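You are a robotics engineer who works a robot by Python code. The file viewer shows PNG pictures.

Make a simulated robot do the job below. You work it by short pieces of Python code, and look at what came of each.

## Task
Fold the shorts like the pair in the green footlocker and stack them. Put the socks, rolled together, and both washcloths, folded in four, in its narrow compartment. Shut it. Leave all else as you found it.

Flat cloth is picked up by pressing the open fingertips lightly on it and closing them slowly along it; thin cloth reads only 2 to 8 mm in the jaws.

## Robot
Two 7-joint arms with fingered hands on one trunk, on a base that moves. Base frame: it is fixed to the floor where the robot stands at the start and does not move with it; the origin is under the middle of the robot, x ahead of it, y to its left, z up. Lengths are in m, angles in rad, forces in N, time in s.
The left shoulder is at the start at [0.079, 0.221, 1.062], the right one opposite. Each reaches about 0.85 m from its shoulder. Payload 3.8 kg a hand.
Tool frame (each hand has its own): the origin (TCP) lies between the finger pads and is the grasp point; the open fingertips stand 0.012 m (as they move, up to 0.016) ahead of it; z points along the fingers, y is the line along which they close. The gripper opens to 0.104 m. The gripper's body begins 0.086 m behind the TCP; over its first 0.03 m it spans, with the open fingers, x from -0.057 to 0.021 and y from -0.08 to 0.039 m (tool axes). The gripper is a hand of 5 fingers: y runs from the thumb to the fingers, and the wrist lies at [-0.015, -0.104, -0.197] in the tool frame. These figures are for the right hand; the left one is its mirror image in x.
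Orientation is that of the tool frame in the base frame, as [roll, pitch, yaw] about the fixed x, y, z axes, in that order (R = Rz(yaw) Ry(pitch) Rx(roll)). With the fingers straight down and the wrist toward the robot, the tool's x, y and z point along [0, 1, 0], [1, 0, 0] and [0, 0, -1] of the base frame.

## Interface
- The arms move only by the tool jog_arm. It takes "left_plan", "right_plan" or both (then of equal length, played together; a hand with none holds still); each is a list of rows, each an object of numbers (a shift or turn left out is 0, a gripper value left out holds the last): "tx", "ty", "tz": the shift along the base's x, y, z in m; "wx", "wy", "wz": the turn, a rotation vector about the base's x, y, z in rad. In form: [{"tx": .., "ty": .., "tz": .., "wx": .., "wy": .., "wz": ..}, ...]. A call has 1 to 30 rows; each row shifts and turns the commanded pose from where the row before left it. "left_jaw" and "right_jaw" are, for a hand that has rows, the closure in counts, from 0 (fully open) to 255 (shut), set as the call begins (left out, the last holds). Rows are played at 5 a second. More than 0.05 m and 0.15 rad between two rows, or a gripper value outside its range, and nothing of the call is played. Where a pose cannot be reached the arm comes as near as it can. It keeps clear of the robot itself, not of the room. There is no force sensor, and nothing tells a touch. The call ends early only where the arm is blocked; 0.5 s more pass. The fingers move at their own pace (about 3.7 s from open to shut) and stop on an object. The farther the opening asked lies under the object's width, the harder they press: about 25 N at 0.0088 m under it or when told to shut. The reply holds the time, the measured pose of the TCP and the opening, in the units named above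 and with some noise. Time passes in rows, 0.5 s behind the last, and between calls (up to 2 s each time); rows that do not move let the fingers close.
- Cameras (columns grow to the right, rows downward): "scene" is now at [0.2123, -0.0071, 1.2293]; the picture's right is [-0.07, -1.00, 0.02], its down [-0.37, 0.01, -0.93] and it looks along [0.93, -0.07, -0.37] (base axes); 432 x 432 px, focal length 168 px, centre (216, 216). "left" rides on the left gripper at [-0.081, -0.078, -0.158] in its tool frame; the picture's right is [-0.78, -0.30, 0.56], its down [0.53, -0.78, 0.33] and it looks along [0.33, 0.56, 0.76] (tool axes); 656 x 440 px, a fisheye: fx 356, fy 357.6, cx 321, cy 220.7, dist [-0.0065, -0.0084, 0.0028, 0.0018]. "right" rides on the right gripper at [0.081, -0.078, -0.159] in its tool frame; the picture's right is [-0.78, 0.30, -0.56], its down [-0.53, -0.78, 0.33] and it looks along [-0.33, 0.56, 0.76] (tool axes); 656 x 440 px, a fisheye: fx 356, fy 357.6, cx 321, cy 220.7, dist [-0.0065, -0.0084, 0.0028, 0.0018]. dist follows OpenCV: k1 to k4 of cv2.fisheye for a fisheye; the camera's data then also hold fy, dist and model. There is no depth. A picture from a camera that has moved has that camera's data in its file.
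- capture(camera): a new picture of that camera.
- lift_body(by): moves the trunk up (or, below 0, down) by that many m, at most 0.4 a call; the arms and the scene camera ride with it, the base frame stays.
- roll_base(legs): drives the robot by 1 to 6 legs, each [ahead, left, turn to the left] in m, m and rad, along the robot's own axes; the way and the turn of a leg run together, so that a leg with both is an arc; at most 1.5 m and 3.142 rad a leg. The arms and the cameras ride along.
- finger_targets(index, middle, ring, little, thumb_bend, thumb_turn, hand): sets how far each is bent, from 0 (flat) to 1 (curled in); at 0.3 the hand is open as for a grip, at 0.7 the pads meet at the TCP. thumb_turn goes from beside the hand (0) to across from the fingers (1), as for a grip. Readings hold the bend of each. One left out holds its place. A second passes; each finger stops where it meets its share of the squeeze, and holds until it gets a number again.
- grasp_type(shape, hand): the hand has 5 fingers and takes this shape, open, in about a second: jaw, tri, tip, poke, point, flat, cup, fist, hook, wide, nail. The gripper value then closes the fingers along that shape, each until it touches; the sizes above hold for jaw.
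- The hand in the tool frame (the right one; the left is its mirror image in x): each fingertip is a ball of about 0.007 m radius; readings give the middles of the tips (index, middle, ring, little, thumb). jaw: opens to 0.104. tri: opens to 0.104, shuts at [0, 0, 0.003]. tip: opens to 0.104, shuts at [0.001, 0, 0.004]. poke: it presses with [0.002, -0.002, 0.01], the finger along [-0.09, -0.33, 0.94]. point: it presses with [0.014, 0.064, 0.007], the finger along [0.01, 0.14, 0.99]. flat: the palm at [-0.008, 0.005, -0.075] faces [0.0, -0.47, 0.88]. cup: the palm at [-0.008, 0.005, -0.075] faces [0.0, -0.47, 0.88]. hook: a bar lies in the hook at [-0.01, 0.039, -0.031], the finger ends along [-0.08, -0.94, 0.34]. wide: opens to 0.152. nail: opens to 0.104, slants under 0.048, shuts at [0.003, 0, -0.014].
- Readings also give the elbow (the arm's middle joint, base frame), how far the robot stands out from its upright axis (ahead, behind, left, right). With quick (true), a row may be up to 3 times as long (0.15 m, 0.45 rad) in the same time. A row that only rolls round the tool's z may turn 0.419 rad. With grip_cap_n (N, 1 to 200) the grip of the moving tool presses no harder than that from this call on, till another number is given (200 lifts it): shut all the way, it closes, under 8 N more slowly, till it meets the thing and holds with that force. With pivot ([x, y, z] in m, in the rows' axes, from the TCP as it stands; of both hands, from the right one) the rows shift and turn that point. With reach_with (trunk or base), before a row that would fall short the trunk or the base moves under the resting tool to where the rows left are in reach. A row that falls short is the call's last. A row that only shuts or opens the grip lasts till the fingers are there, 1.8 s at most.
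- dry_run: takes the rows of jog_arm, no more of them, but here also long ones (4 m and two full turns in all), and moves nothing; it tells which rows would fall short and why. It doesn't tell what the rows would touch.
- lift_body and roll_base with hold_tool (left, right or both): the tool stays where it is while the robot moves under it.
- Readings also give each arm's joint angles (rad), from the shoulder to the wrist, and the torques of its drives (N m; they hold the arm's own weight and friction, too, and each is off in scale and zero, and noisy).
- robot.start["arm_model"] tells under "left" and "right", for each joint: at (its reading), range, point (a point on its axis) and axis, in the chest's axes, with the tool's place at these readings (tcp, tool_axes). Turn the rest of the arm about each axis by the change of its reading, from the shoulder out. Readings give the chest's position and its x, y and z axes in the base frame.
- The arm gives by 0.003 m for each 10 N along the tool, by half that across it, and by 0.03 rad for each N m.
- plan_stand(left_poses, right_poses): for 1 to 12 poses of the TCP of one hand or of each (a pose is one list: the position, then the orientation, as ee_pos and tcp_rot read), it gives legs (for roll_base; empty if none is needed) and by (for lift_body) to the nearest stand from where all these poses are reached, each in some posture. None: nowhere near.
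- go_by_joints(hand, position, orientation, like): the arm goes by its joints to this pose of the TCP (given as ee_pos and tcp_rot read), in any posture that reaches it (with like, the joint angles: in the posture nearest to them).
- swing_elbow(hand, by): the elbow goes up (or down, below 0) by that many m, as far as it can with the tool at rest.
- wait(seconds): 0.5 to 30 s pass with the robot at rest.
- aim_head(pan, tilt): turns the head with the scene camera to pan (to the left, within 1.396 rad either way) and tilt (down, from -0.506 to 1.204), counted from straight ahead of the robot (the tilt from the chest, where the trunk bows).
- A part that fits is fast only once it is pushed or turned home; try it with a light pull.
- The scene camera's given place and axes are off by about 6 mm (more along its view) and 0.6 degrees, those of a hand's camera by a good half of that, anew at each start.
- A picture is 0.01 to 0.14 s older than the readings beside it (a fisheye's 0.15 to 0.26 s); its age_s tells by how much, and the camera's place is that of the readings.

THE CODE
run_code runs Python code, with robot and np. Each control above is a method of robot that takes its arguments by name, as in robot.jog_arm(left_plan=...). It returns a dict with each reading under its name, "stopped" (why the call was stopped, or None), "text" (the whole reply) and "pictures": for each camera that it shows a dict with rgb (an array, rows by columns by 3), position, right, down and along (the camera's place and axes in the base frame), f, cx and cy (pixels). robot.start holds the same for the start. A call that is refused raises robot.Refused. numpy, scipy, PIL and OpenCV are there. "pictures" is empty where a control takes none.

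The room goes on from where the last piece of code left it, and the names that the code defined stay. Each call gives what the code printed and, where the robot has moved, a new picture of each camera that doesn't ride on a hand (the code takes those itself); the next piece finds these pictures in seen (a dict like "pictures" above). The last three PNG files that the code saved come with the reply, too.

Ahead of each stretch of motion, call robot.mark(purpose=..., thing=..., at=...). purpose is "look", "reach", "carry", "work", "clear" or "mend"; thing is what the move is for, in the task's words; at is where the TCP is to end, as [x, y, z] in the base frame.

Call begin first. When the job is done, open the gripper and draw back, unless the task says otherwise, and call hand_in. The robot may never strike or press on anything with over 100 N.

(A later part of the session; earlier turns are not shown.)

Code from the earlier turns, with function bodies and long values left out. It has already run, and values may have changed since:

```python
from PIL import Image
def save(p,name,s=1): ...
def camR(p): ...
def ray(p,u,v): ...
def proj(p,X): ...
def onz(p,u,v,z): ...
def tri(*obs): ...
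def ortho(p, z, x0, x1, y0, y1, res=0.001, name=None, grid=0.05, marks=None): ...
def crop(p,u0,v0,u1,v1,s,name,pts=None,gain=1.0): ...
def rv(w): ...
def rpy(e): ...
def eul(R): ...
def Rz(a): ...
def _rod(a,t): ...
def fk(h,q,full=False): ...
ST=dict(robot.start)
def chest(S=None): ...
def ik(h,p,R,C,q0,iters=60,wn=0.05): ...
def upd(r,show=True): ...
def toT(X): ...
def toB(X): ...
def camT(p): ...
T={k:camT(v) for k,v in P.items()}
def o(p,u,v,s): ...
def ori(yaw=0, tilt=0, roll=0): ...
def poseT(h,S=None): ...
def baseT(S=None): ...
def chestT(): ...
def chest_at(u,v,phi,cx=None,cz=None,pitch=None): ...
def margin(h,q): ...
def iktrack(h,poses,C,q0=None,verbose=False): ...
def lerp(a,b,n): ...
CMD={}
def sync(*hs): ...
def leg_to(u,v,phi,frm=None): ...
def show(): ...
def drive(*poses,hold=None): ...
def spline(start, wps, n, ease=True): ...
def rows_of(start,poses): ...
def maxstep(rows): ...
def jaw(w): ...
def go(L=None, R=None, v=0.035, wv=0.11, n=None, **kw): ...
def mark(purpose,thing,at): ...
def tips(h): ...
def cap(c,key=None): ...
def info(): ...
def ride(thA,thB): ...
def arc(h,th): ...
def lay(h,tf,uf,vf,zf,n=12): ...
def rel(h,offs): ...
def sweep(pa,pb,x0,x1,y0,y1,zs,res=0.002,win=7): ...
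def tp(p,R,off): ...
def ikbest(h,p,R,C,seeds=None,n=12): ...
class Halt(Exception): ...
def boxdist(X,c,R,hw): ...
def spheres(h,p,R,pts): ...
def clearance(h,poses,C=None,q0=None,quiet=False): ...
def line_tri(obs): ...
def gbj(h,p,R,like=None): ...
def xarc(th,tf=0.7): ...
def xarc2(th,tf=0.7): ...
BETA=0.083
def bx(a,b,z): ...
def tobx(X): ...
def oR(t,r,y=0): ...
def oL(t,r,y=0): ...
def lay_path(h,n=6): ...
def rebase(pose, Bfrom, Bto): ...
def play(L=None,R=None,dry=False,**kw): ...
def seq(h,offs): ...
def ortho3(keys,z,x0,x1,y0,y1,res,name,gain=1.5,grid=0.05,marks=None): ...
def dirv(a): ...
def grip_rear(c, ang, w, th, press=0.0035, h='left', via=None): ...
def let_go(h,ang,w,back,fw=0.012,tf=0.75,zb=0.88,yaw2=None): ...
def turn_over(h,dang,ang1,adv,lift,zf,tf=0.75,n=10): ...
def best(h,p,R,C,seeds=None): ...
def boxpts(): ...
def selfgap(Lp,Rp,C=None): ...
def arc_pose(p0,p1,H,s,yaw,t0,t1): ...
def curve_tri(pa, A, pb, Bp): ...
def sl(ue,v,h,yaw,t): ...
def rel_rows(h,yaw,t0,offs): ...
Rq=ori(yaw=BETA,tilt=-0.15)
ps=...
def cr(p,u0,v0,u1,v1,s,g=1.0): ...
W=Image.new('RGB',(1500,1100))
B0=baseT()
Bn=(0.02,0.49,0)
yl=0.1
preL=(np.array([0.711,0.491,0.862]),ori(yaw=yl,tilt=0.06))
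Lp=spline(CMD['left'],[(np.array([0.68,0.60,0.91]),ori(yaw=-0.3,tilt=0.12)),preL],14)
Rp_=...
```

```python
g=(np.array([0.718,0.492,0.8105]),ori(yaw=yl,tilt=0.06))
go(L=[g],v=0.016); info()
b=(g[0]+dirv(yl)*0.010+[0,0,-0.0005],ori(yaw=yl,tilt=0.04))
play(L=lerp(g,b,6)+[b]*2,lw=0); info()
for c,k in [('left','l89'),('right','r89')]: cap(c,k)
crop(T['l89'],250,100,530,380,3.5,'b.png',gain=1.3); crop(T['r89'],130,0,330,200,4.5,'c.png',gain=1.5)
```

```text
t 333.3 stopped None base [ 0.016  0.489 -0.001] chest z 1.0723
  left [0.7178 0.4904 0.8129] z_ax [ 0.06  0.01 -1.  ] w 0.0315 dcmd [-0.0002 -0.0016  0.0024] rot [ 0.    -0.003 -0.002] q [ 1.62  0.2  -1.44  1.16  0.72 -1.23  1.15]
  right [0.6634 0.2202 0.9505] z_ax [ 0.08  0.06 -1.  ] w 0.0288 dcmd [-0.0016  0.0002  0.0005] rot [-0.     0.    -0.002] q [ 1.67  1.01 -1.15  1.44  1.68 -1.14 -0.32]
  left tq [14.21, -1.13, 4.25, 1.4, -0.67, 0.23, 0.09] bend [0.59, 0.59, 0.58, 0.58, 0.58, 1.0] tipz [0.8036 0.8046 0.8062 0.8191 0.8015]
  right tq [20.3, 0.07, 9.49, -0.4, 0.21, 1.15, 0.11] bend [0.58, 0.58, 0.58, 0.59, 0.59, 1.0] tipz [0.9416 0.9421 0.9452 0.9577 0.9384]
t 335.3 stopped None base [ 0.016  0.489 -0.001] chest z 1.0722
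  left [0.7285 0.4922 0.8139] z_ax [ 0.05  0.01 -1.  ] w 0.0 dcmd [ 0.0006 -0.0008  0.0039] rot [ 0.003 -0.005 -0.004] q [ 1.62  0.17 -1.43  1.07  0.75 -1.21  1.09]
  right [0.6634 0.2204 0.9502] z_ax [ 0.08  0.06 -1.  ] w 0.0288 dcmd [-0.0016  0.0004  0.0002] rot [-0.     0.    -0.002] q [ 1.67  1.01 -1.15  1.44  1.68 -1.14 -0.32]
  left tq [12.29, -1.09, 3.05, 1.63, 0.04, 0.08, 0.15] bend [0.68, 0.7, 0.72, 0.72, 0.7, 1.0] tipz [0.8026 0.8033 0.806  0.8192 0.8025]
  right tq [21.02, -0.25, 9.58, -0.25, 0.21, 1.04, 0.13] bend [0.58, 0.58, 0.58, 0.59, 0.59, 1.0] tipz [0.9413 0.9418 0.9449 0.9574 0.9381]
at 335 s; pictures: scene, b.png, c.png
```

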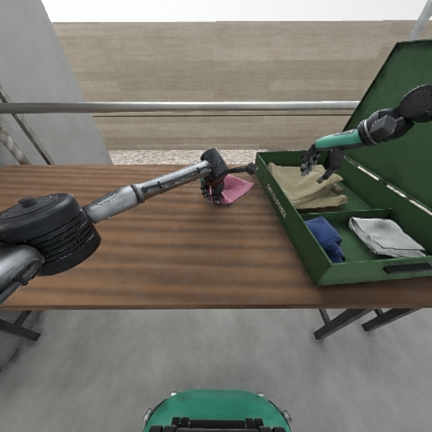

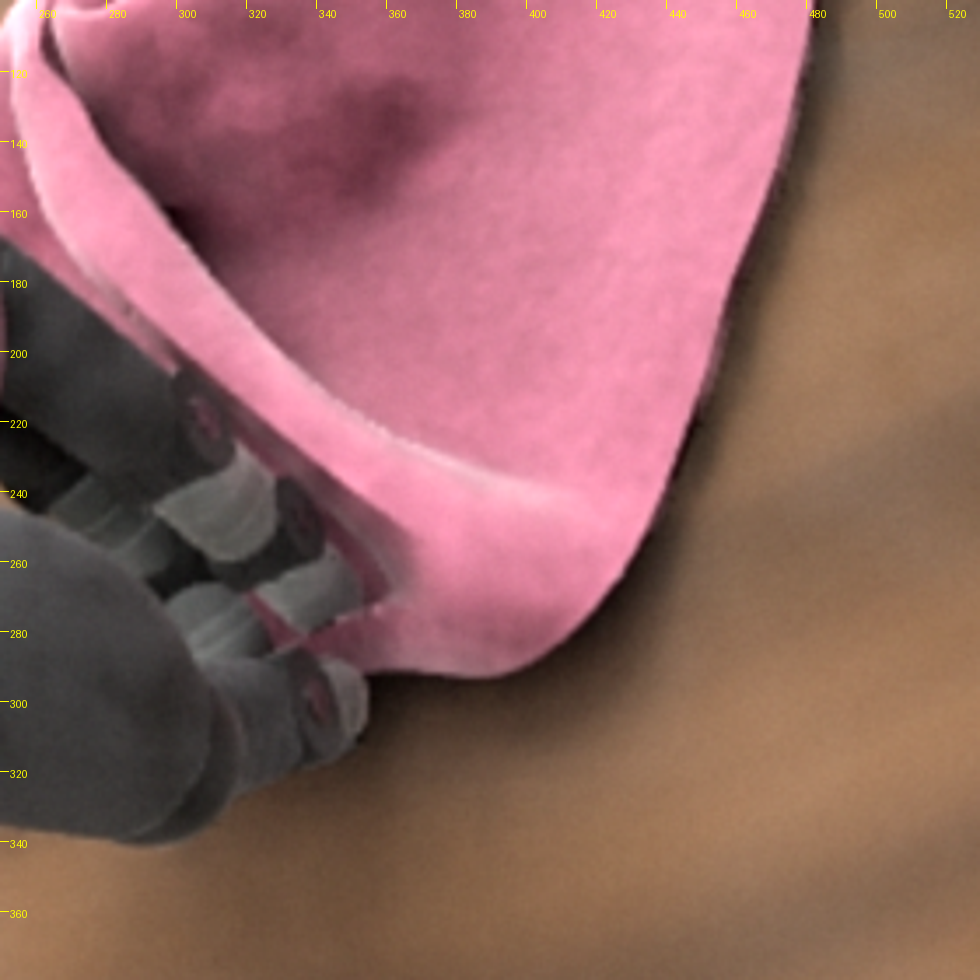

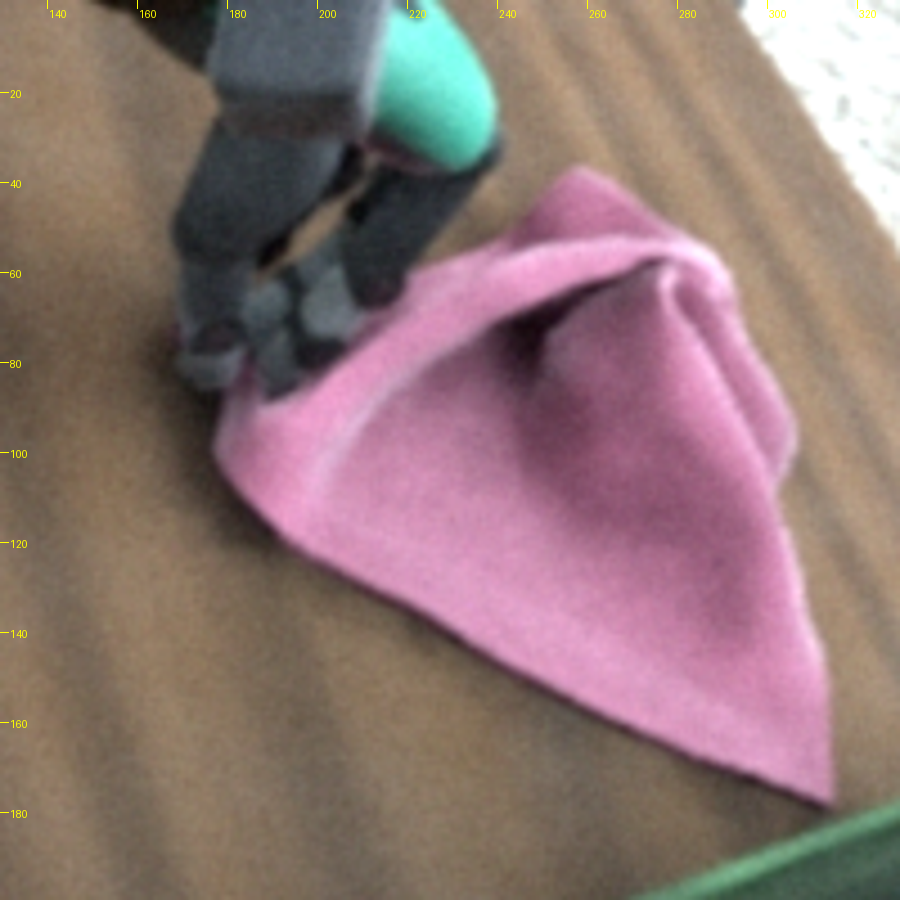

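```python
mark('work','pink washcloth',[0.54,0.65,0.83])
Lp=spline(CMD['left'],[(np.array([0.715,0.505,0.828]),ori(yaw=0.12,tilt=0.06)),(np.array([0.63,0.575,0.835]),ori(yaw=0.25,tilt=0.15)),(np.array([0.535,0.645,0.83]),ori(yaw=0.35,tilt=0.15))],16)
Rp_=[CMD['right']]*3+spline(CMD['right'],[(np.array([0.68,0.33,0.935]),ori(yaw=0.8,tilt=0.1)),(np.array([0.695,0.44,0.885]),ori(yaw=0.85,tilt=0.08))],13)
print(selfgap(Lp,Rp_)); play(L=Lp,R=Rp_)
for c,k in [('left','l90'),('right','r90'),('scene','s90')]: cap(c,k)
save(T['l90'],'b.png',1.5); save(T['r90'],'c.png',1.5); ortho3(['s90','l90','r90'],0.806,0.48,0.88,0.40,0.72,0.0007,'a.png',gain=1.2)
```

```text
(0.1, 14, 'cam', 'cam')
t 339.6 stopped None base [ 0.016  0.489 -0.001] chest z 1.0724
  left [0.5349 0.6439 0.8303] z_ax [ 0.13  0.05 -0.99] w 0.0 dcmd [-0.0001 -0.0011  0.0003] rot [ 0.     0.006 -0.001] q [ 1.52  0.9  -1.45  2.22  0.57 -1.66  1.61]
  right [0.6946 0.4398 0.8848] z_ax [ 0.05  0.06 -1.  ] w 0.0288 dcmd [-0.0004 -0.0002 -0.0002] rot [ 0.001 -0.001  0.   ] q [ 1.66  0.53 -1.29  1.28  1.49 -1.   -0.15]
at 340 s; pictures: scene, b.png, c.png, a.png
```

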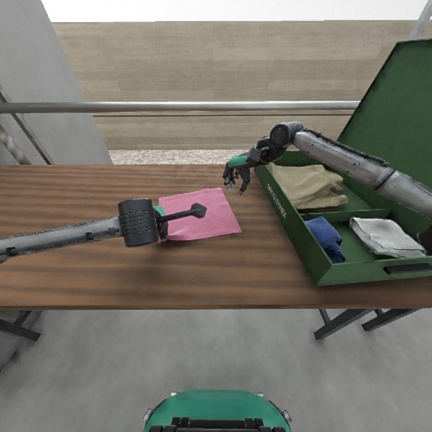

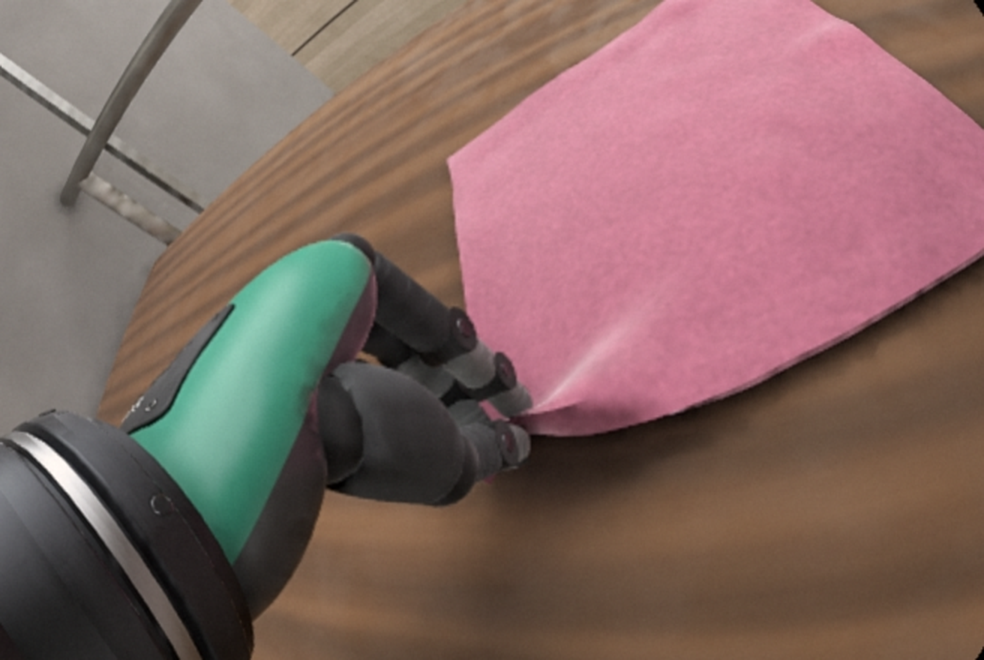

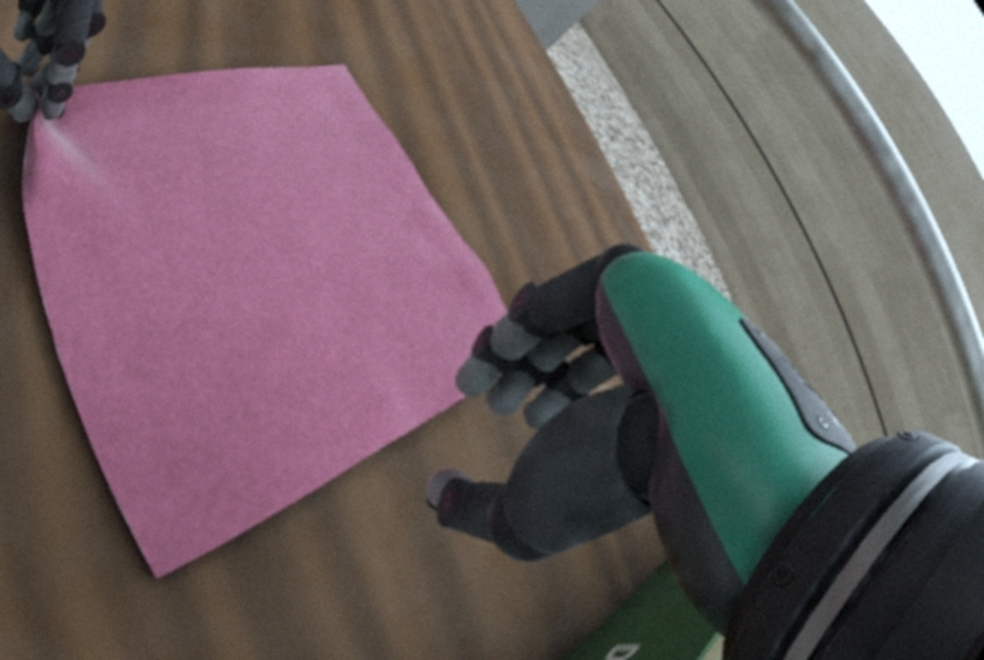

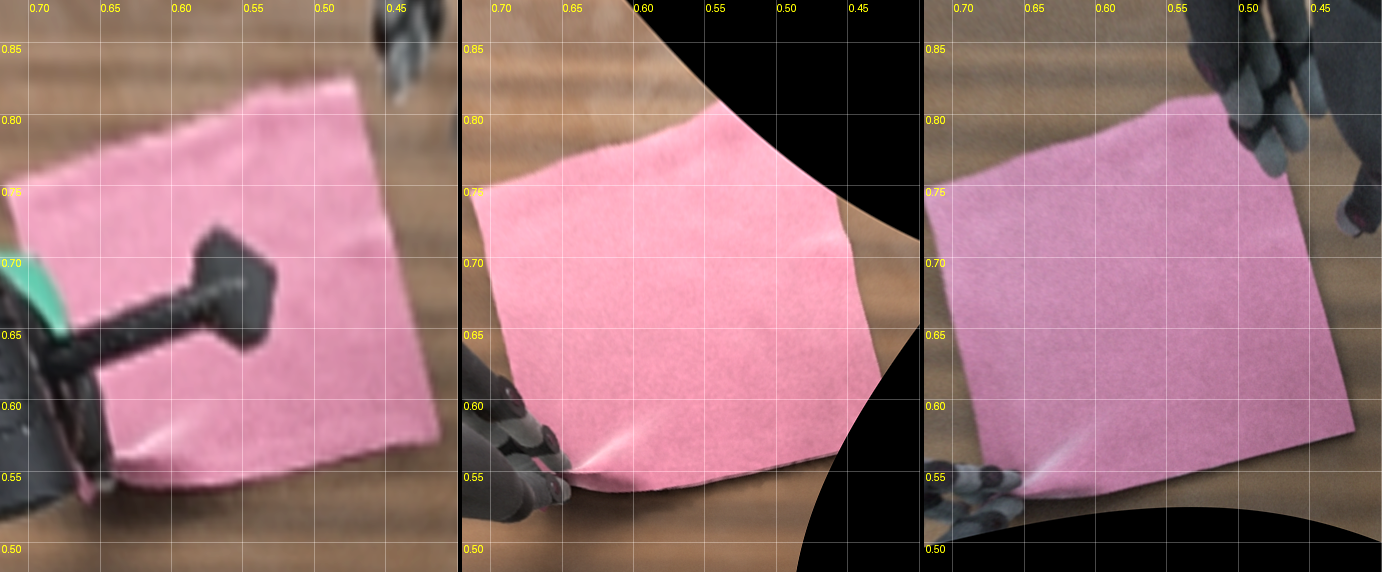

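```python
Rl=ori(yaw=0.33,tilt=0.08)
play(L=[(np.array([0.5335,0.6462,0.824]),ori(yaw=0.35,tilt=0.12)),(np.array([0.5325,0.647,0.818]),Rl)],quiet=True)
mark('clear','pink washcloth',[0.54,0.65,0.87])
play(L=[(np.array([0.5325,0.647,z]),Rl) for z in (0.818,0.819,0.820,0.823,0.832,0.85,0.87)],lw=0.026,quiet=True)
mark('reach','pink washcloth',[0.73,0.69,0.855])
drive((0.035,0.405,0.27))
for c,k in [('left','l91'),('right','r91'),('scene','s91')]: cap(c,k)
save(T['l91'],'b.png',1.5); save(T['r91'],'c.png',1.5); ortho3(['s91','l91','r91'],0.805,0.48,0.88,0.39,0.75,0.0007,'a.png',gain=1.2)
```

```text
t 344.6 stopped None base [0.037 0.406 0.274] chest z 1.074
  left [0.4896 0.6969 0.8704] z_ax [ 0.07  0.04 -1.  ] w 0.0273 dcmd [0. 0. 0.] rot [0. 0. 0.] q [ 1.59  0.92 -1.36  2.22  0.75 -1.67  1.53]
  right [0.7015 0.5423 0.8856] z_ax [ 0.04  0.07 -1.  ] w 0.0288 dcmd [0. 0. 0.] rot [0. 0. 0.] q [ 1.66  0.52 -1.29  1.27  1.49 -1.   -0.16]
at 345 s; pictures: scene, b.png, c.png, a.png
```

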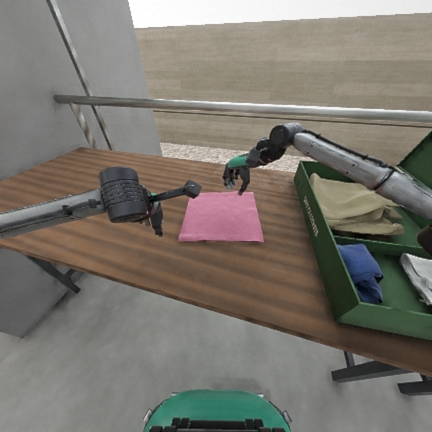

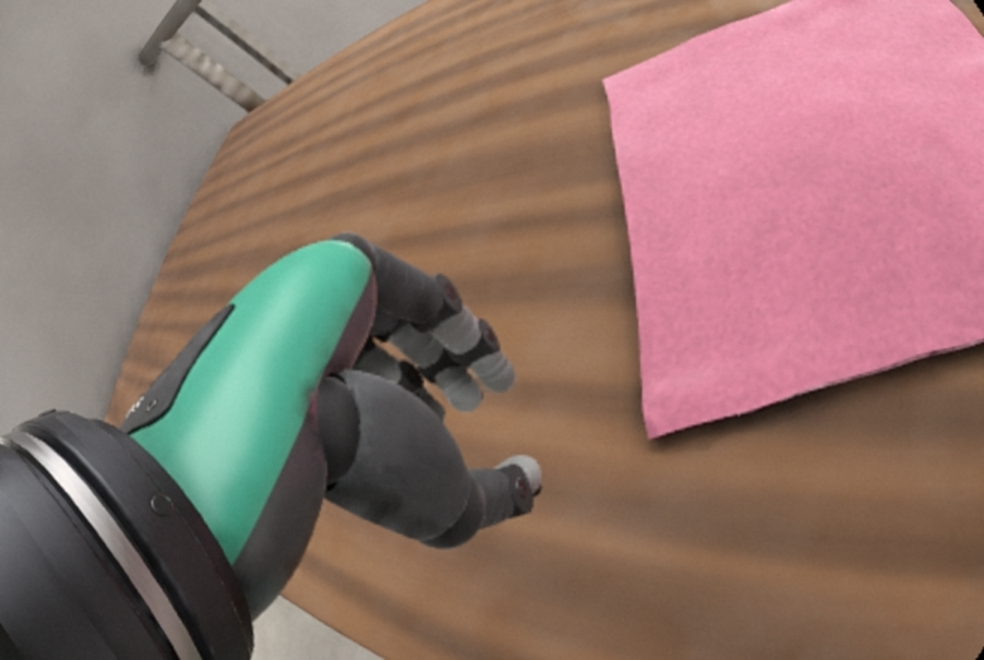

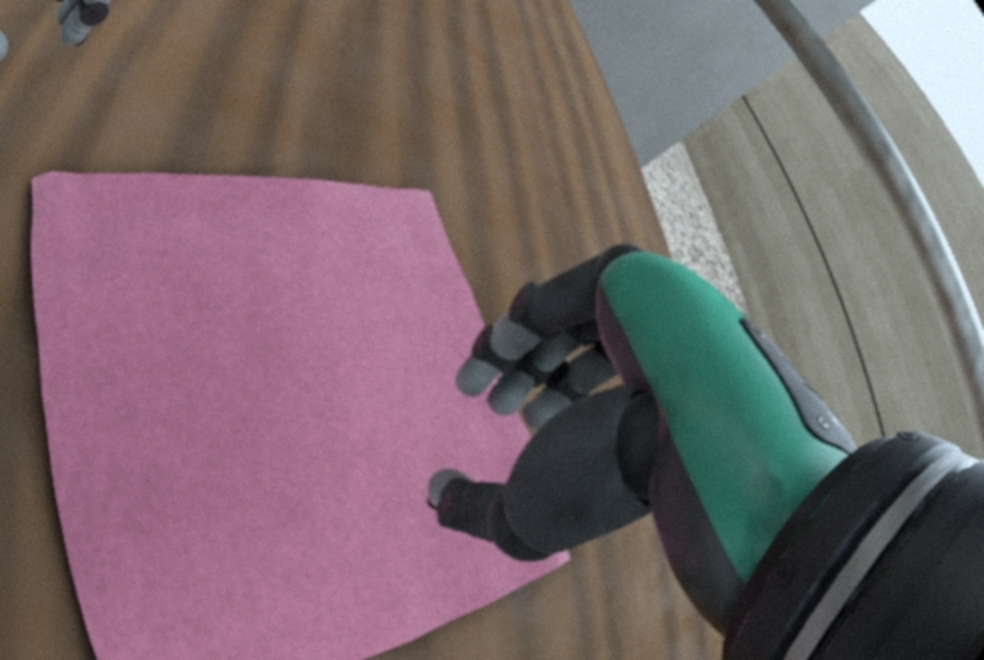

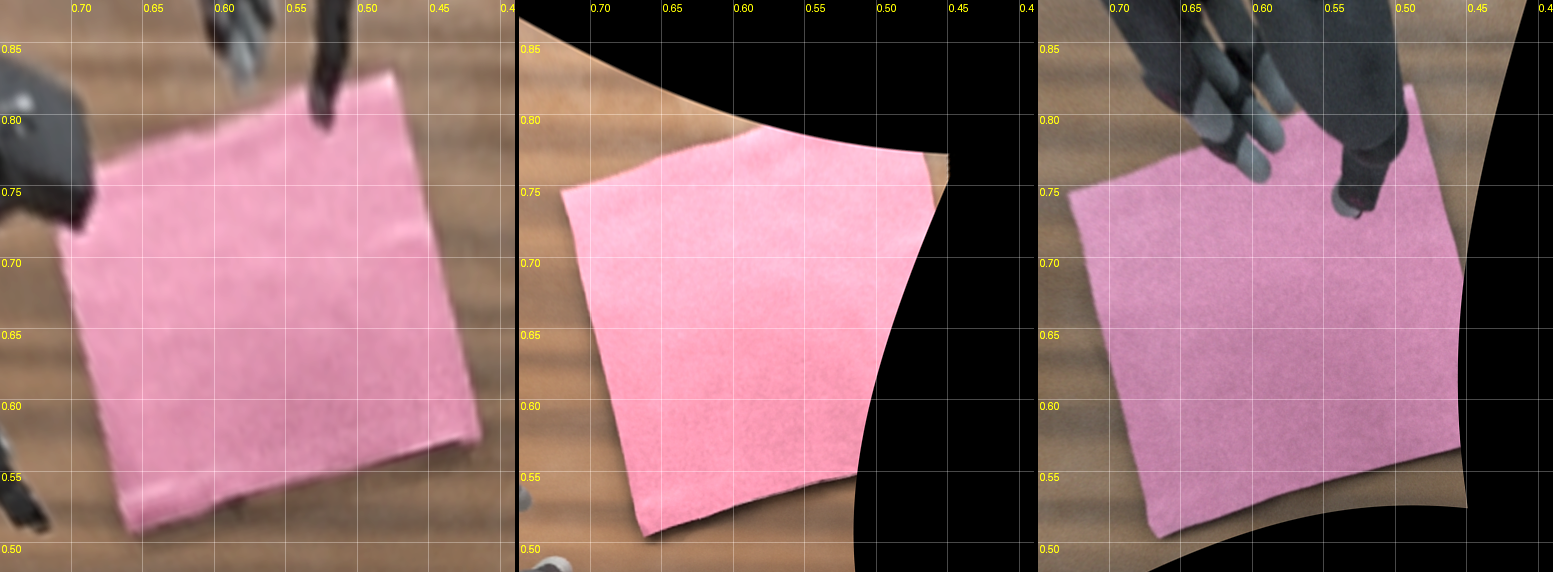

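```python
PH=0.26; O_=np.array([0.037,0.406,0])
def cl(x,y,z): return O_+Rz(PH)@np.array([x,y,0])+[0,0,z]
def tocl(p): 
    q=Rz(-PH)@(np.r_[p[:2],0]-O_); return np.array([q[0],q[1],p[2] if len(p)>2 else 0])
def cp(x,y,z,yaw=0,tilt=0): return (cl(x,y,z),ori(yaw=PH+yaw,tilt=tilt))
def ortho_cl(keys,z,x0,x1,y0,y1,res,name,gain=1.2):
    ps={}
    for k in keys:
        p=dict(T[k]); Rm=Rz(-PH); p['position']=Rm@(p['position']-O_)
        for a in ('right','down','along'): p[a]=Rm@np.array(p[a])
        T['_'+k]=p
    ortho3(['_'+k for k in keys],z,x0,x1,y0,y1,res,name,gain=gain)
yl,yr=-0.17,0.17
Lp=spline(CMD['left'],[cp(0.66,0.135,0.885,yaw=0.0,tilt=0.04),cp(0.757,0.105,0.855,yaw=yl)],13)
Rp_=spline(CMD['right'],[cp(0.735,-0.095,0.88,yaw=0.45,tilt=0.04),cp(0.766,-0.104,0.855,yaw=yr)],11); Rp_+=[Rp_[-1]]*2
print(selfgap(Lp,Rp_),maxstep(rows_of(CMD['left'],Lp)),maxstep(rows_of(CMD['right'],Rp_))); play(L=Lp,R=Rp_,lw=0.026,rw=0.026)
for c,k in [('left','l92'),('right','r92'),('scene','s92')]: cap(c,k)
ortho_cl(['s92','l92','r92'],0.805,0.48,0.84,-0.18,0.18,0.0007,'a.png')
```

```text
(0.012, 12, 'cam', 'cam') (np.float64(0.029971343721289047), np.float64(0.06921293153801346)) (np.float64(0.01697835853988507), np.float64(0.09804010573089776))
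t 347.7 stopped None base [0.037 0.406 0.274] chest z 1.0736
  left [0.7421 0.7012 0.8551] z_ax [ 0.  0. -1.] w 0.0273 dcmd [ 0.0006 -0.0009  0.0001] rot [ 0.002 -0.    -0.001] q [ 1.68  0.28 -1.3   0.87  1.07 -1.06  0.43]
  right [0.8044 0.5016 0.855 ] z_ax [ 0.  0. -1.] w 0.0271 dcmd [ 0.0004 -0.0008  0.    ] rot [ 0.002 -0.001  0.001] q [ 1.72  0.32 -1.4   0.86  1.15 -1.02  0.43]
at 348 s; pictures: scene, a.png
```

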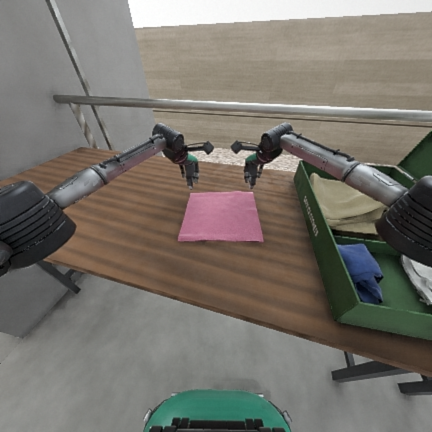

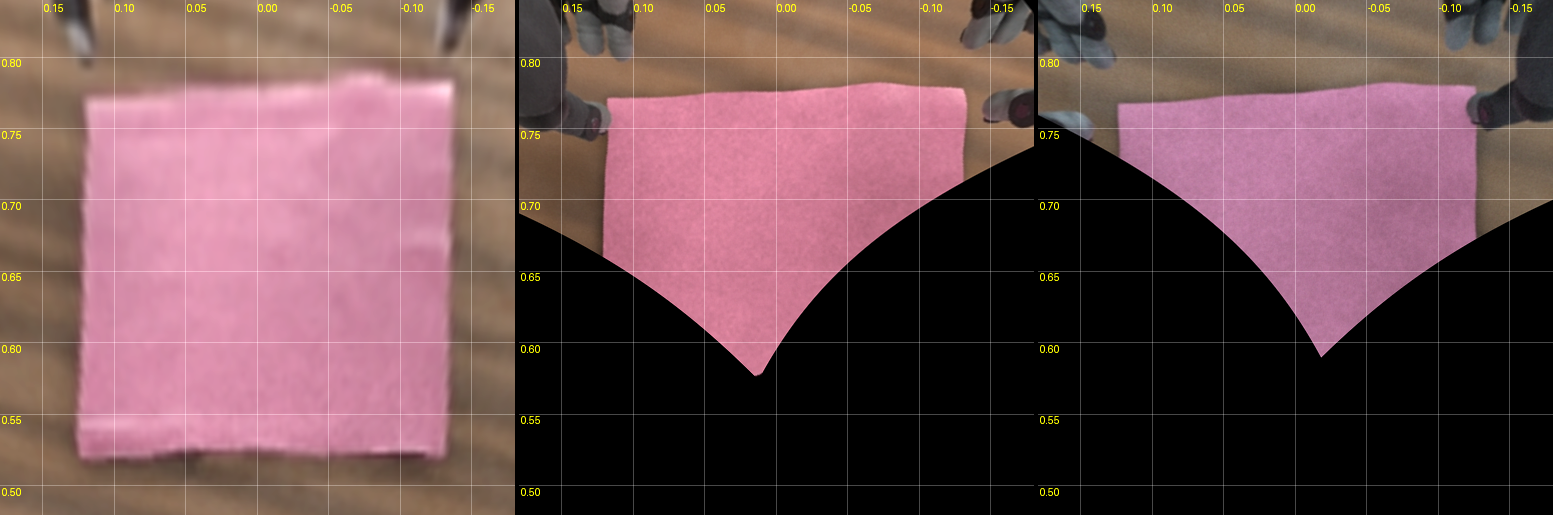

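```python
gL=cp(0.760,0.096,0.8105,yl,-0.06); gR=cp(0.768,-0.105,0.8105,yr,-0.06)
go(L=[gL],R=[gR],v=0.015); info()
bL=cp(0.751,0.0975,0.8105,yl,-0.04); bR=cp(0.759,-0.1065,0.8105,yr,-0.04)
play(L=lerp(gL,bL,6)+[bL]*2,R=lerp(gR,bR,6)+[bR]*2,lw=0,rw=0,quiet=True); info()
mark('work','pink washcloth',cl(0.526,0.10,0.825))
up=[(-0.003,0.824,0.0),(-0.014,0.843,0.06),(-0.032,0.866,0.13),(-0.054,0.889,0.2),(-0.078,0.906,0.28),(-0.10,0.912,0.35)]
play(L=[cp(0.751+dx,0.098,z,yl,t) for dx,z,t in up],R=[cp(0.759+dx,-0.107,z,yr,t) for dx,z,t in up])
for c,k in [('scene','s93'),('left','l93'),('right','r93')]: cap(c,k)
save(T['l93'],'b.png',1.5); save(T['r93'],'c.png',1.5); ortho_cl(['s93','l93','r93'],0.805,0.48,0.84,-0.18,0.18,0.0007,'a.png')
```

```text
t 349.2 stopped None base [0.037 0.406 0.274] chest z 1.0738
  left [0.7469 0.6926 0.8125] z_ax [-0.06 -0.01 -1.  ] w 0.0273 dcmd [ 0.0001 -0.0015  0.002 ] rot [ 0.    -0.002 -0.001] q [ 1.64  0.16 -1.3   0.66  1.08 -1.02  0.34]
  right [0.8069 0.5015 0.8125] z_ax [-0.05 -0.02 -1.  ] w 0.0273 dcmd [ 0.0007 -0.0005  0.002 ] rot [ 0.005 -0.001  0.001] q [ 1.66  0.22 -1.38  0.66  1.18 -0.99  0.33]
  left tq [16.07, -0.2, 2.16, 2.28, -0.24, 0.27, 0.1] bend [0.6, 0.6, 0.6, 0.6, 0.59, 1.0] tipz [0.8005 0.7998 0.8036 0.8154 0.8037]
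  right tq [24.86, -0.88, 4.8, 0.21, -0.07, 0.59, 0.15] bend [0.6, 0.6, 0.59, 0.6, 0.59, 1.0] tipz [0.7998 0.8002 0.8034 0.8164 0.8031]
  left tq [13.84, 0.16, 2.18, 1.2, -0.64, 0.12, 0.05] bend [0.68, 0.71, 0.72, 0.72, 0.7, 1.0] tipz [0.802  0.8017 0.8073 0.8194 0.8028]
  right tq [23.66, -0.38, 5.36, -0.83, -0.15, 0.36, 0.0] bend [0.67, 0.71, 0.72, 0.72, 0.7, 1.0] tipz [0.8018 0.8025 0.806  0.8195 0.8026]
t 353.5 stopped None base [0.037 0.406 0.274] chest z 1.0744
  left [0.6409 0.6668 0.912 ] z_ax [ 0.34  0.03 -0.94] w 0.0 dcmd [-0.0001 -0.0013  0.    ] rot [-0.     0.004  0.003] q [ 1.6   0.75 -1.33  1.84  0.64 -1.09  1.03]
  right [0.7012 0.4707 0.9123] z_ax [ 0.31  0.15 -0.94] w 0.0 dcmd [-0.0001 -0.0013  0.0003] rot [ 0.003  0.002 -0.001] q [ 1.7   0.84 -1.44  1.85  0.68 -1.02  1.07]
at 354 s; pictures: scene, b.png, c.png, a.png
```

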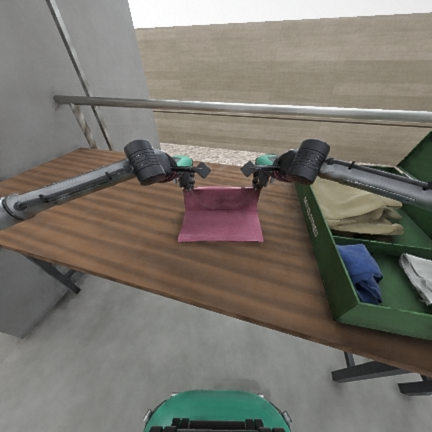

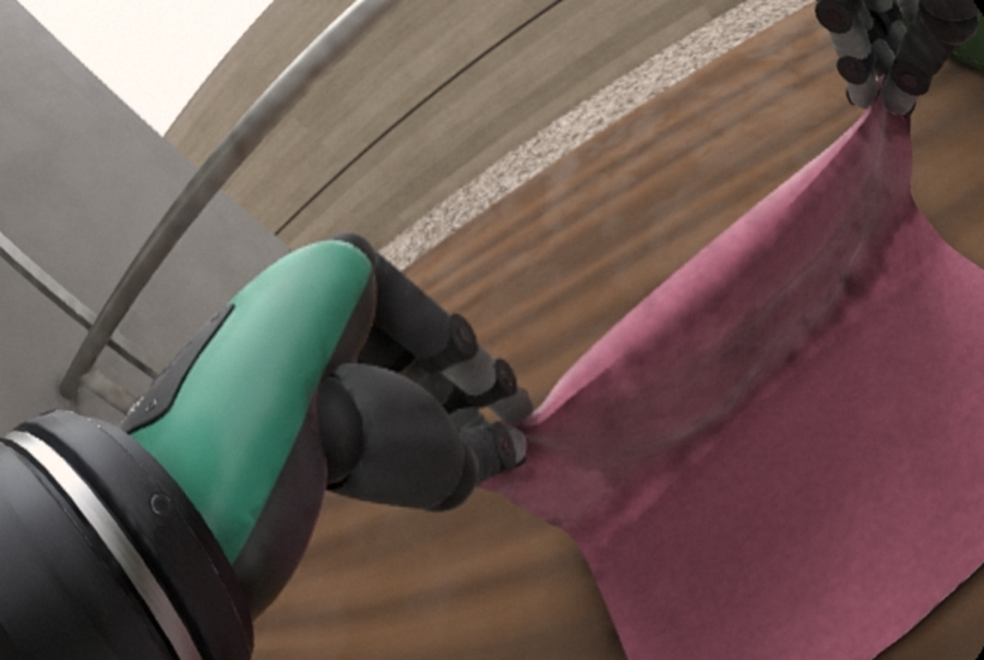

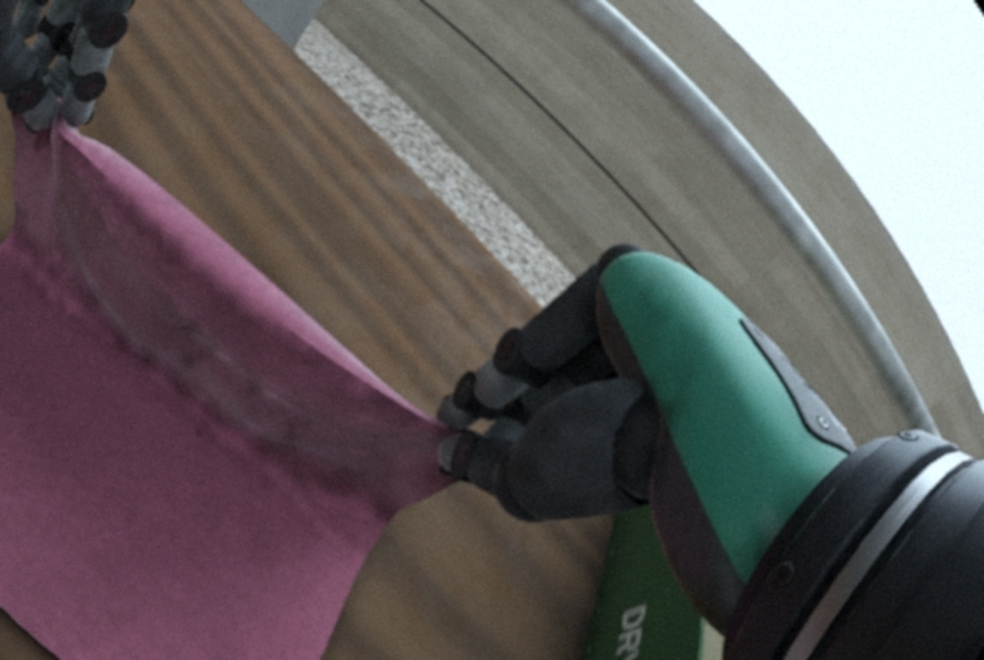

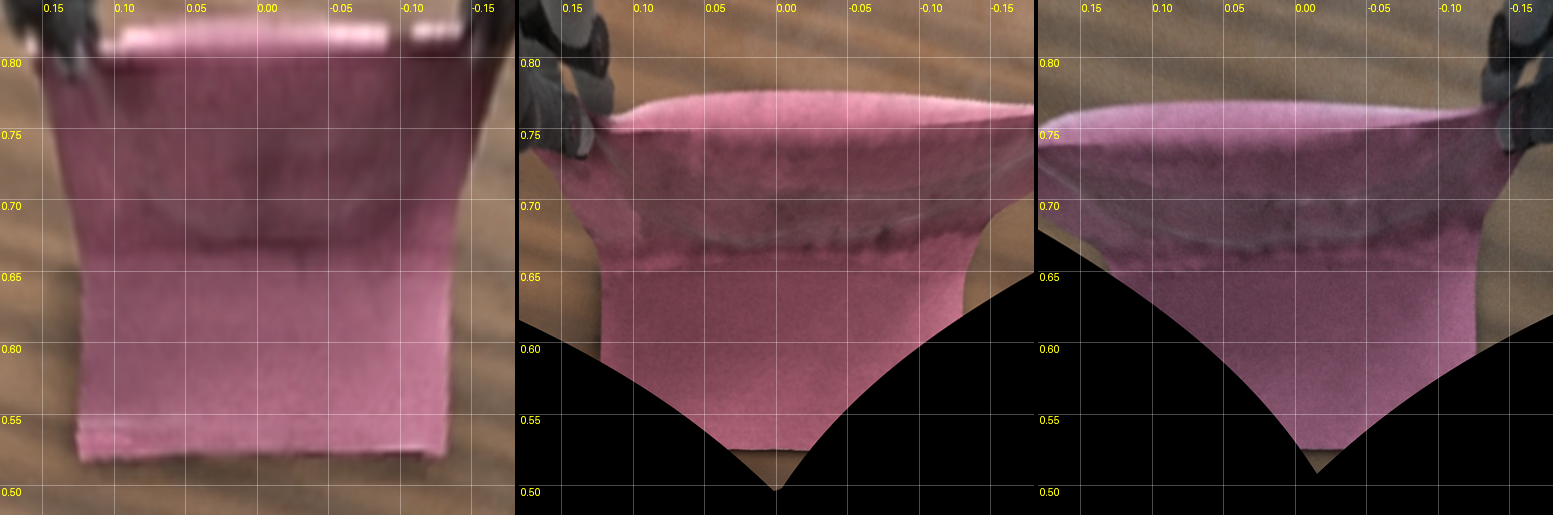

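```python
ueL,ueR=0.533,0.537
hs=[(0.097,0.43),(0.086,0.52),(0.072,0.6),(0.057,0.67),(0.043,0.73),(0.031,0.77),(0.022,0.8)]
play(L=[cp(ueL+h-0.009,0.099,0.812+h,yl,t) for h,t in hs],R=[cp(ueR+h-0.009,-0.107,0.812+h,yr,t) for h,t in hs])
for c,k in [('scene','s94'),('left','l94'),('right','r94')]: cap(c,k)
save(T['l94'],'b.png',1.5); save(T['r94'],'c.png',1.5); ortho_cl(['s94','l94','r94'],0.81,0.46,0.72,-0.18,0.18,0.0007,'a.png')
```

```text
Traceback (most recent call last):
  File "code149", line 3, in <module>
    play(L=[cp(ueL+h-0.009,0.099,0.812+h,yl,t) for h,t in hs],R=[cp(ueR+h-0.009,-0.107,0.812+h,yr,t) for h,t in hs])
    ~~~~^^^^^^^^^^^^^^^^^^^^^^^^^^^^^^^^^^^^^^^^^^^^^^^^^^^^^^^^^^^^^^^^^^^^^^^^^^^^^^^^^^^^^^^^^^^^^^^^^^^^^^^^^^^^
  File "code57", line 10, in play
    return _play2(L=L,R=R,dry=dry,**kw)
  File "code43", line 33, in play
    if hit and not dry and not force: raise Halt('too near: %s %s'%(h,hit))
                                      ^^^^^^^^^^^^^^^^^^^^^^^^^^^^^^^^^^^^^
Halt: too near: right {'wallL': (-0.013, 'forearm'), 'wallN': (-0.013, 'forearm')}
at 354 s; pictures: scene
```

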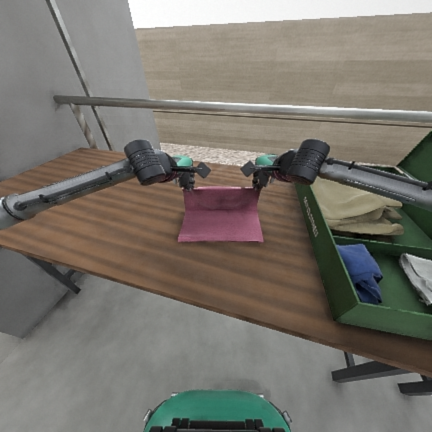

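```python
for tf in (0.65,0.55,0.45,0.4):
  for yy in (0.17,0.08):
    hs=[0.097,0.086,0.072,0.057,0.043,0.031,0.022,0.013]
    ps=[cp(ueR+h-0.009,-0.107,0.812+h,yr+(yy-yr)*(i+1)/8,0.35+(tf-0.35)*(i+1)/8) for i,h in enumerate(hs)]+[cp(ueR-0.03,-0.111,0.84,yy,tf*0.85)]
    print(tf,yy,end=' '); w_,res=clearance('right',ps); print('    wrist',res[-2][3][5].round(3),'elbow',res[-2][3][3].round(3))
```

```text
0.65 0.17 right near: {'table': (0.046, 'knuckles'), 'wallL': (0.003, 'forearm'), 'wallN': (0.003, 'forearm')} ikerr 0.000 margin 0.07 qend [ 1.18  1.13 -1.38  2.44 -0.07 -1.16  1.45]
    wrist [0.409 0.344 0.919] elbow [0.369 0.02  0.967]
0.65 0.08 right near: {'table': (0.046, 'knuckles'), 'wallL': (0.012, 'forearm'), 'wallN': (0.012, 'forearm')} ikerr 0.000 margin 0.08 qend [ 1.19  1.06 -1.39  2.44 -0.09 -1.3   1.48]
    wrist [0.401 0.36  0.919] elbow [0.378 0.034 0.96 ]
0.55 0.17 right near: {'table': (0.051, 'knuckles'), 'wallL': (0.02, 'forearm'), 'wallN': (0.02, 'forearm')} ikerr 0.000 margin 0.08 qend [ 1.25  1.11 -1.38  2.43  0.09 -1.18  1.39]
    wrist [0.419 0.348 0.939] elbow [0.376 0.024 0.976]
0.55 0.08 right near: {'table': (0.051, 'knuckles'), 'wallL': (0.026, 'forearm'), 'wallN': (0.016, 'elbow')} ikerr 0.000 margin 0.09 qend [ 1.25  1.05 -1.38  2.43  0.07 -1.32  1.44]
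    wrist [0.411 0.364 0.939] elbow [0.385 0.037 0.969]
0.45 0.17 right near: {'table': (0.055, 'knuckles'), 'wallL': (0.037, 'forearm'), 'wallN': (0.03, 'elbow')} ikerr 0.000 margin 0.11 qend [ 1.31  1.1  -1.37  2.41  0.25 -1.2   1.34]
    wrist [0.43  0.353 0.957] elbow [0.383 0.028 0.984]
0.45 0.08 right near: {'table': (0.055, 'knuckles'), 'wallL': (0.042, 'forearm'), 'wallN': (0.021, 'elbow')} ikerr 0.000 margin 0.11 qend [ 1.31  1.04 -1.38  2.4   0.22 -1.33  1.4 ]
    wrist [0.423 0.368 0.957] elbow [0.392 0.041 0.979]
0.4 0.17 right near: {'table': (0.057, 'knuckles'), 'wallL': (0.045, 'forearm'), 'wallN': (0.032, 'elbow')} ikerr 0.000 margin 0.12 qend [ 1.34  1.09 -1.37  2.39  0.33 -1.21  1.31]
    wrist [0.436 0.356 0.966] elbow [0.387 0.031 0.988]
0.4 0.08 right near: {'table': (0.057, 'knuckles'), 'wallL': (0.049, 'forearm'), 'wallN': (0.024, 'elbow')} ikerr 0.000 margin 0.12 qend [ 1.34  1.03 -1.38  2.39  0.3  -1.33  1.38]
    wrist [0.429 0.37  0.966] elbow [0.395 0.043 0.983]
at 354 s; pictures: none, as the robot has not moved
```

```python
hs=[(0.097,0.37),(0.086,0.39),(0.072,0.40),(0.057,0.41),(0.043,0.42),(0.031,0.42)]
play(L=[cp(ueL+h-0.009,0.099,0.812+h,yl,t) for h,t in hs],R=[cp(ueR+h-0.009,-0.107,0.812+h,yr,t) for h,t in hs]); print(toT(np.array(ST['right_elbow'])))
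for c,k in [('scene','s94'),('left','l94'),('right','r94')]: cap(c,k)
save(T['l94'],'b.png',1.5); save(T['r94'],'c.png',1.5); ortho_cl(['s94','l94','r94'],0.81,0.46,0.72,-0.18,0.18,0.0007,'a.png')
```

```text
t 355.3 stopped None base [0.037 0.406 0.274] chest z 1.0741
  left [0.5473 0.6433 0.8434] z_ax [ 0.41  0.04 -0.91] w 0.0 dcmd [-0.0006 -0.001   0.0004] rot [-0.002 -0.001  0.002] q [ 1.4   0.94 -1.41  2.22  0.26 -1.14  1.32]
  right [0.605  0.445  0.8428] z_ax [ 0.37  0.17 -0.91] w 0.0 dcmd [ 0.0003 -0.0013 -0.0002] rot [ 0.001  0.002 -0.002] q [ 1.5   1.03 -1.52  2.24  0.27 -1.1   1.38]
[0.39814824 0.0348251  1.012     ]
at 355 s; pictures: scene, b.png, c.png, a.png
```

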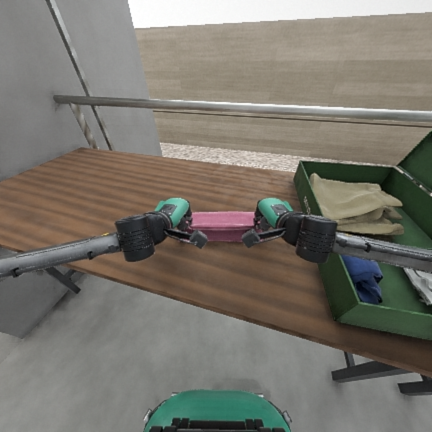

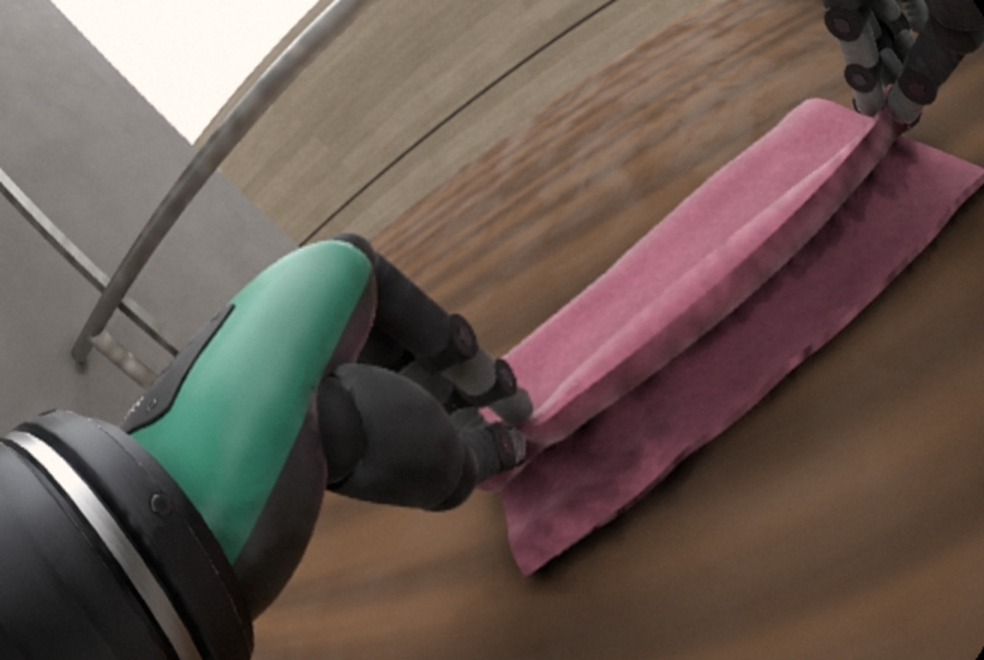

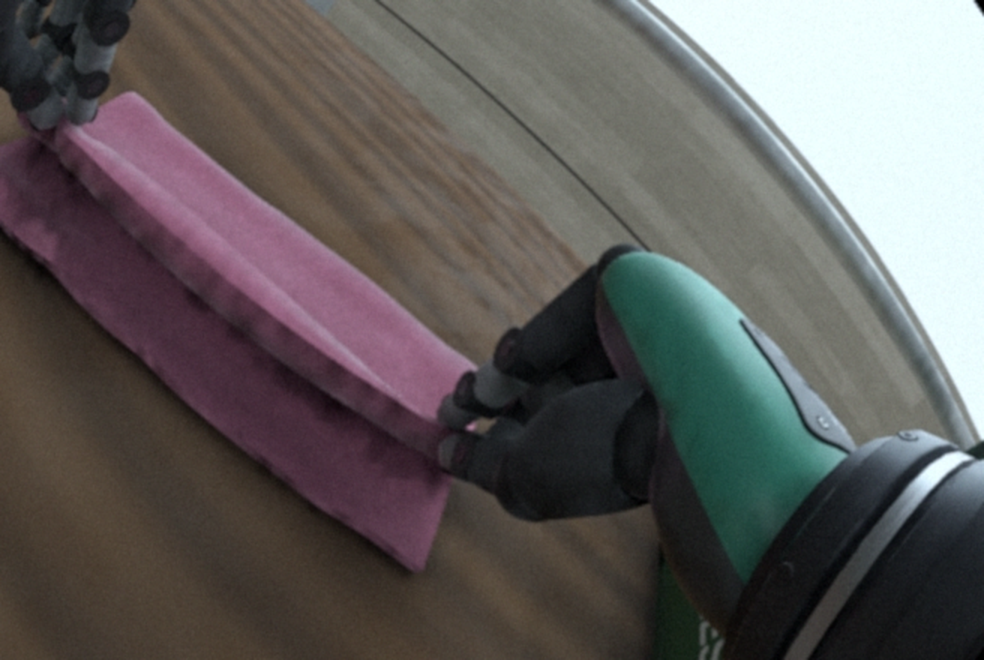

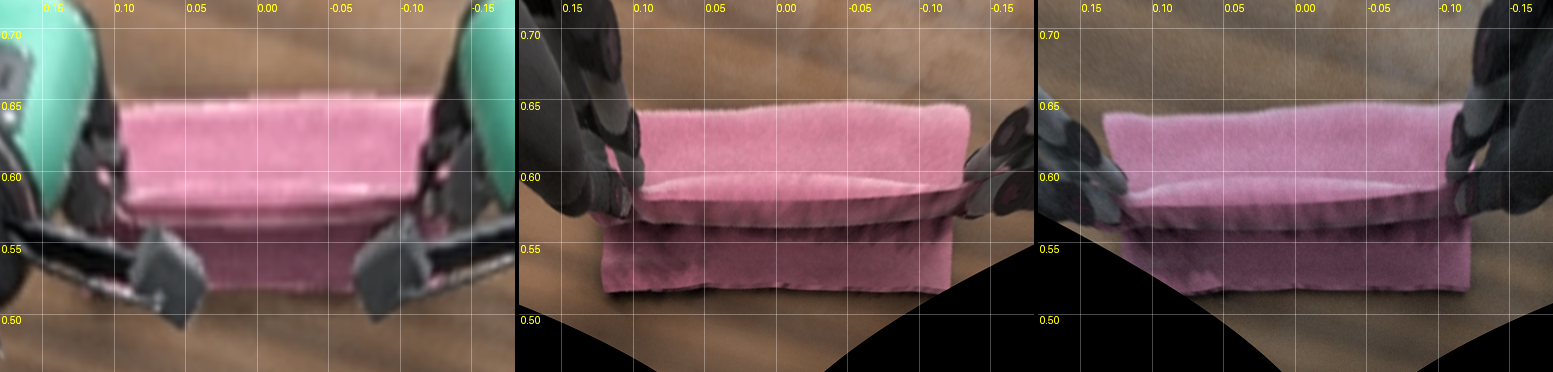

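```python
e=[(0.013,0.834,0.45),(0.005,0.827,0.47),(0.001,0.824,0.47)]
play(L=[cp(ueL+dx,0.098,z,yl,t) for dx,z,t in e],R=[cp(ueR+dx-0.002,-0.106,z,yr,t) for dx,z,t in e],quiet=True); print(toT(np.array(ST['right_elbow'])))
mark('clear','pink washcloth',cl(0.505,0.10,0.86))
offs=[(0,0.001,1),(0,0.002,1),(-0.001,0.003,1),(-0.003,0.004,1),(-0.012,0.005,0.97),(-0.024,0.009,0.88),(-0.030,0.028,0.7)]
play(L=rel_rows('left',PH+yl,0.47,offs),R=rel_rows('right',PH+yr,0.47,offs),lw=0.022,rw=0.022); print(toT(np.array(ST['right_elbow'])))
for c,k in [('scene','s95'),('left','l95'),('right','r95')]: cap(c,k)
save(T['l95'],'b.png',1.5); save(T['r95'],'c.png',1.5); ortho_cl(['s95','l95','r95'],0.81,0.46,0.72,-0.18,0.18,0.0007,'a.png')
```

```text
[0.38761729 0.02643945 0.9991    ]
t 358.7 stopped None base [0.037 0.406 0.274] chest z 1.0737
  left [0.4982 0.6345 0.8513] z_ax [ 0.32  0.03 -0.95] w 0.0231 dcmd [ 0.0002 -0.0008 -0.0007] rot [ 0.005 -0.     0.002] q [ 1.42  1.   -1.4   2.38  0.38 -1.26  1.3 ]
  right [0.5553 0.4281 0.8516] z_ax [ 0.29  0.13 -0.95] w 0.0231 dcmd [ 0.0004 -0.0008 -0.0004] rot [ 0.    -0.001 -0.002] q [ 1.53  1.1  -1.51  2.4   0.4  -1.21  1.35]
[0.38629319 0.0195651  1.0221    ]
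at 359 s; pictures: scene, b.png, c.png, a.png
```

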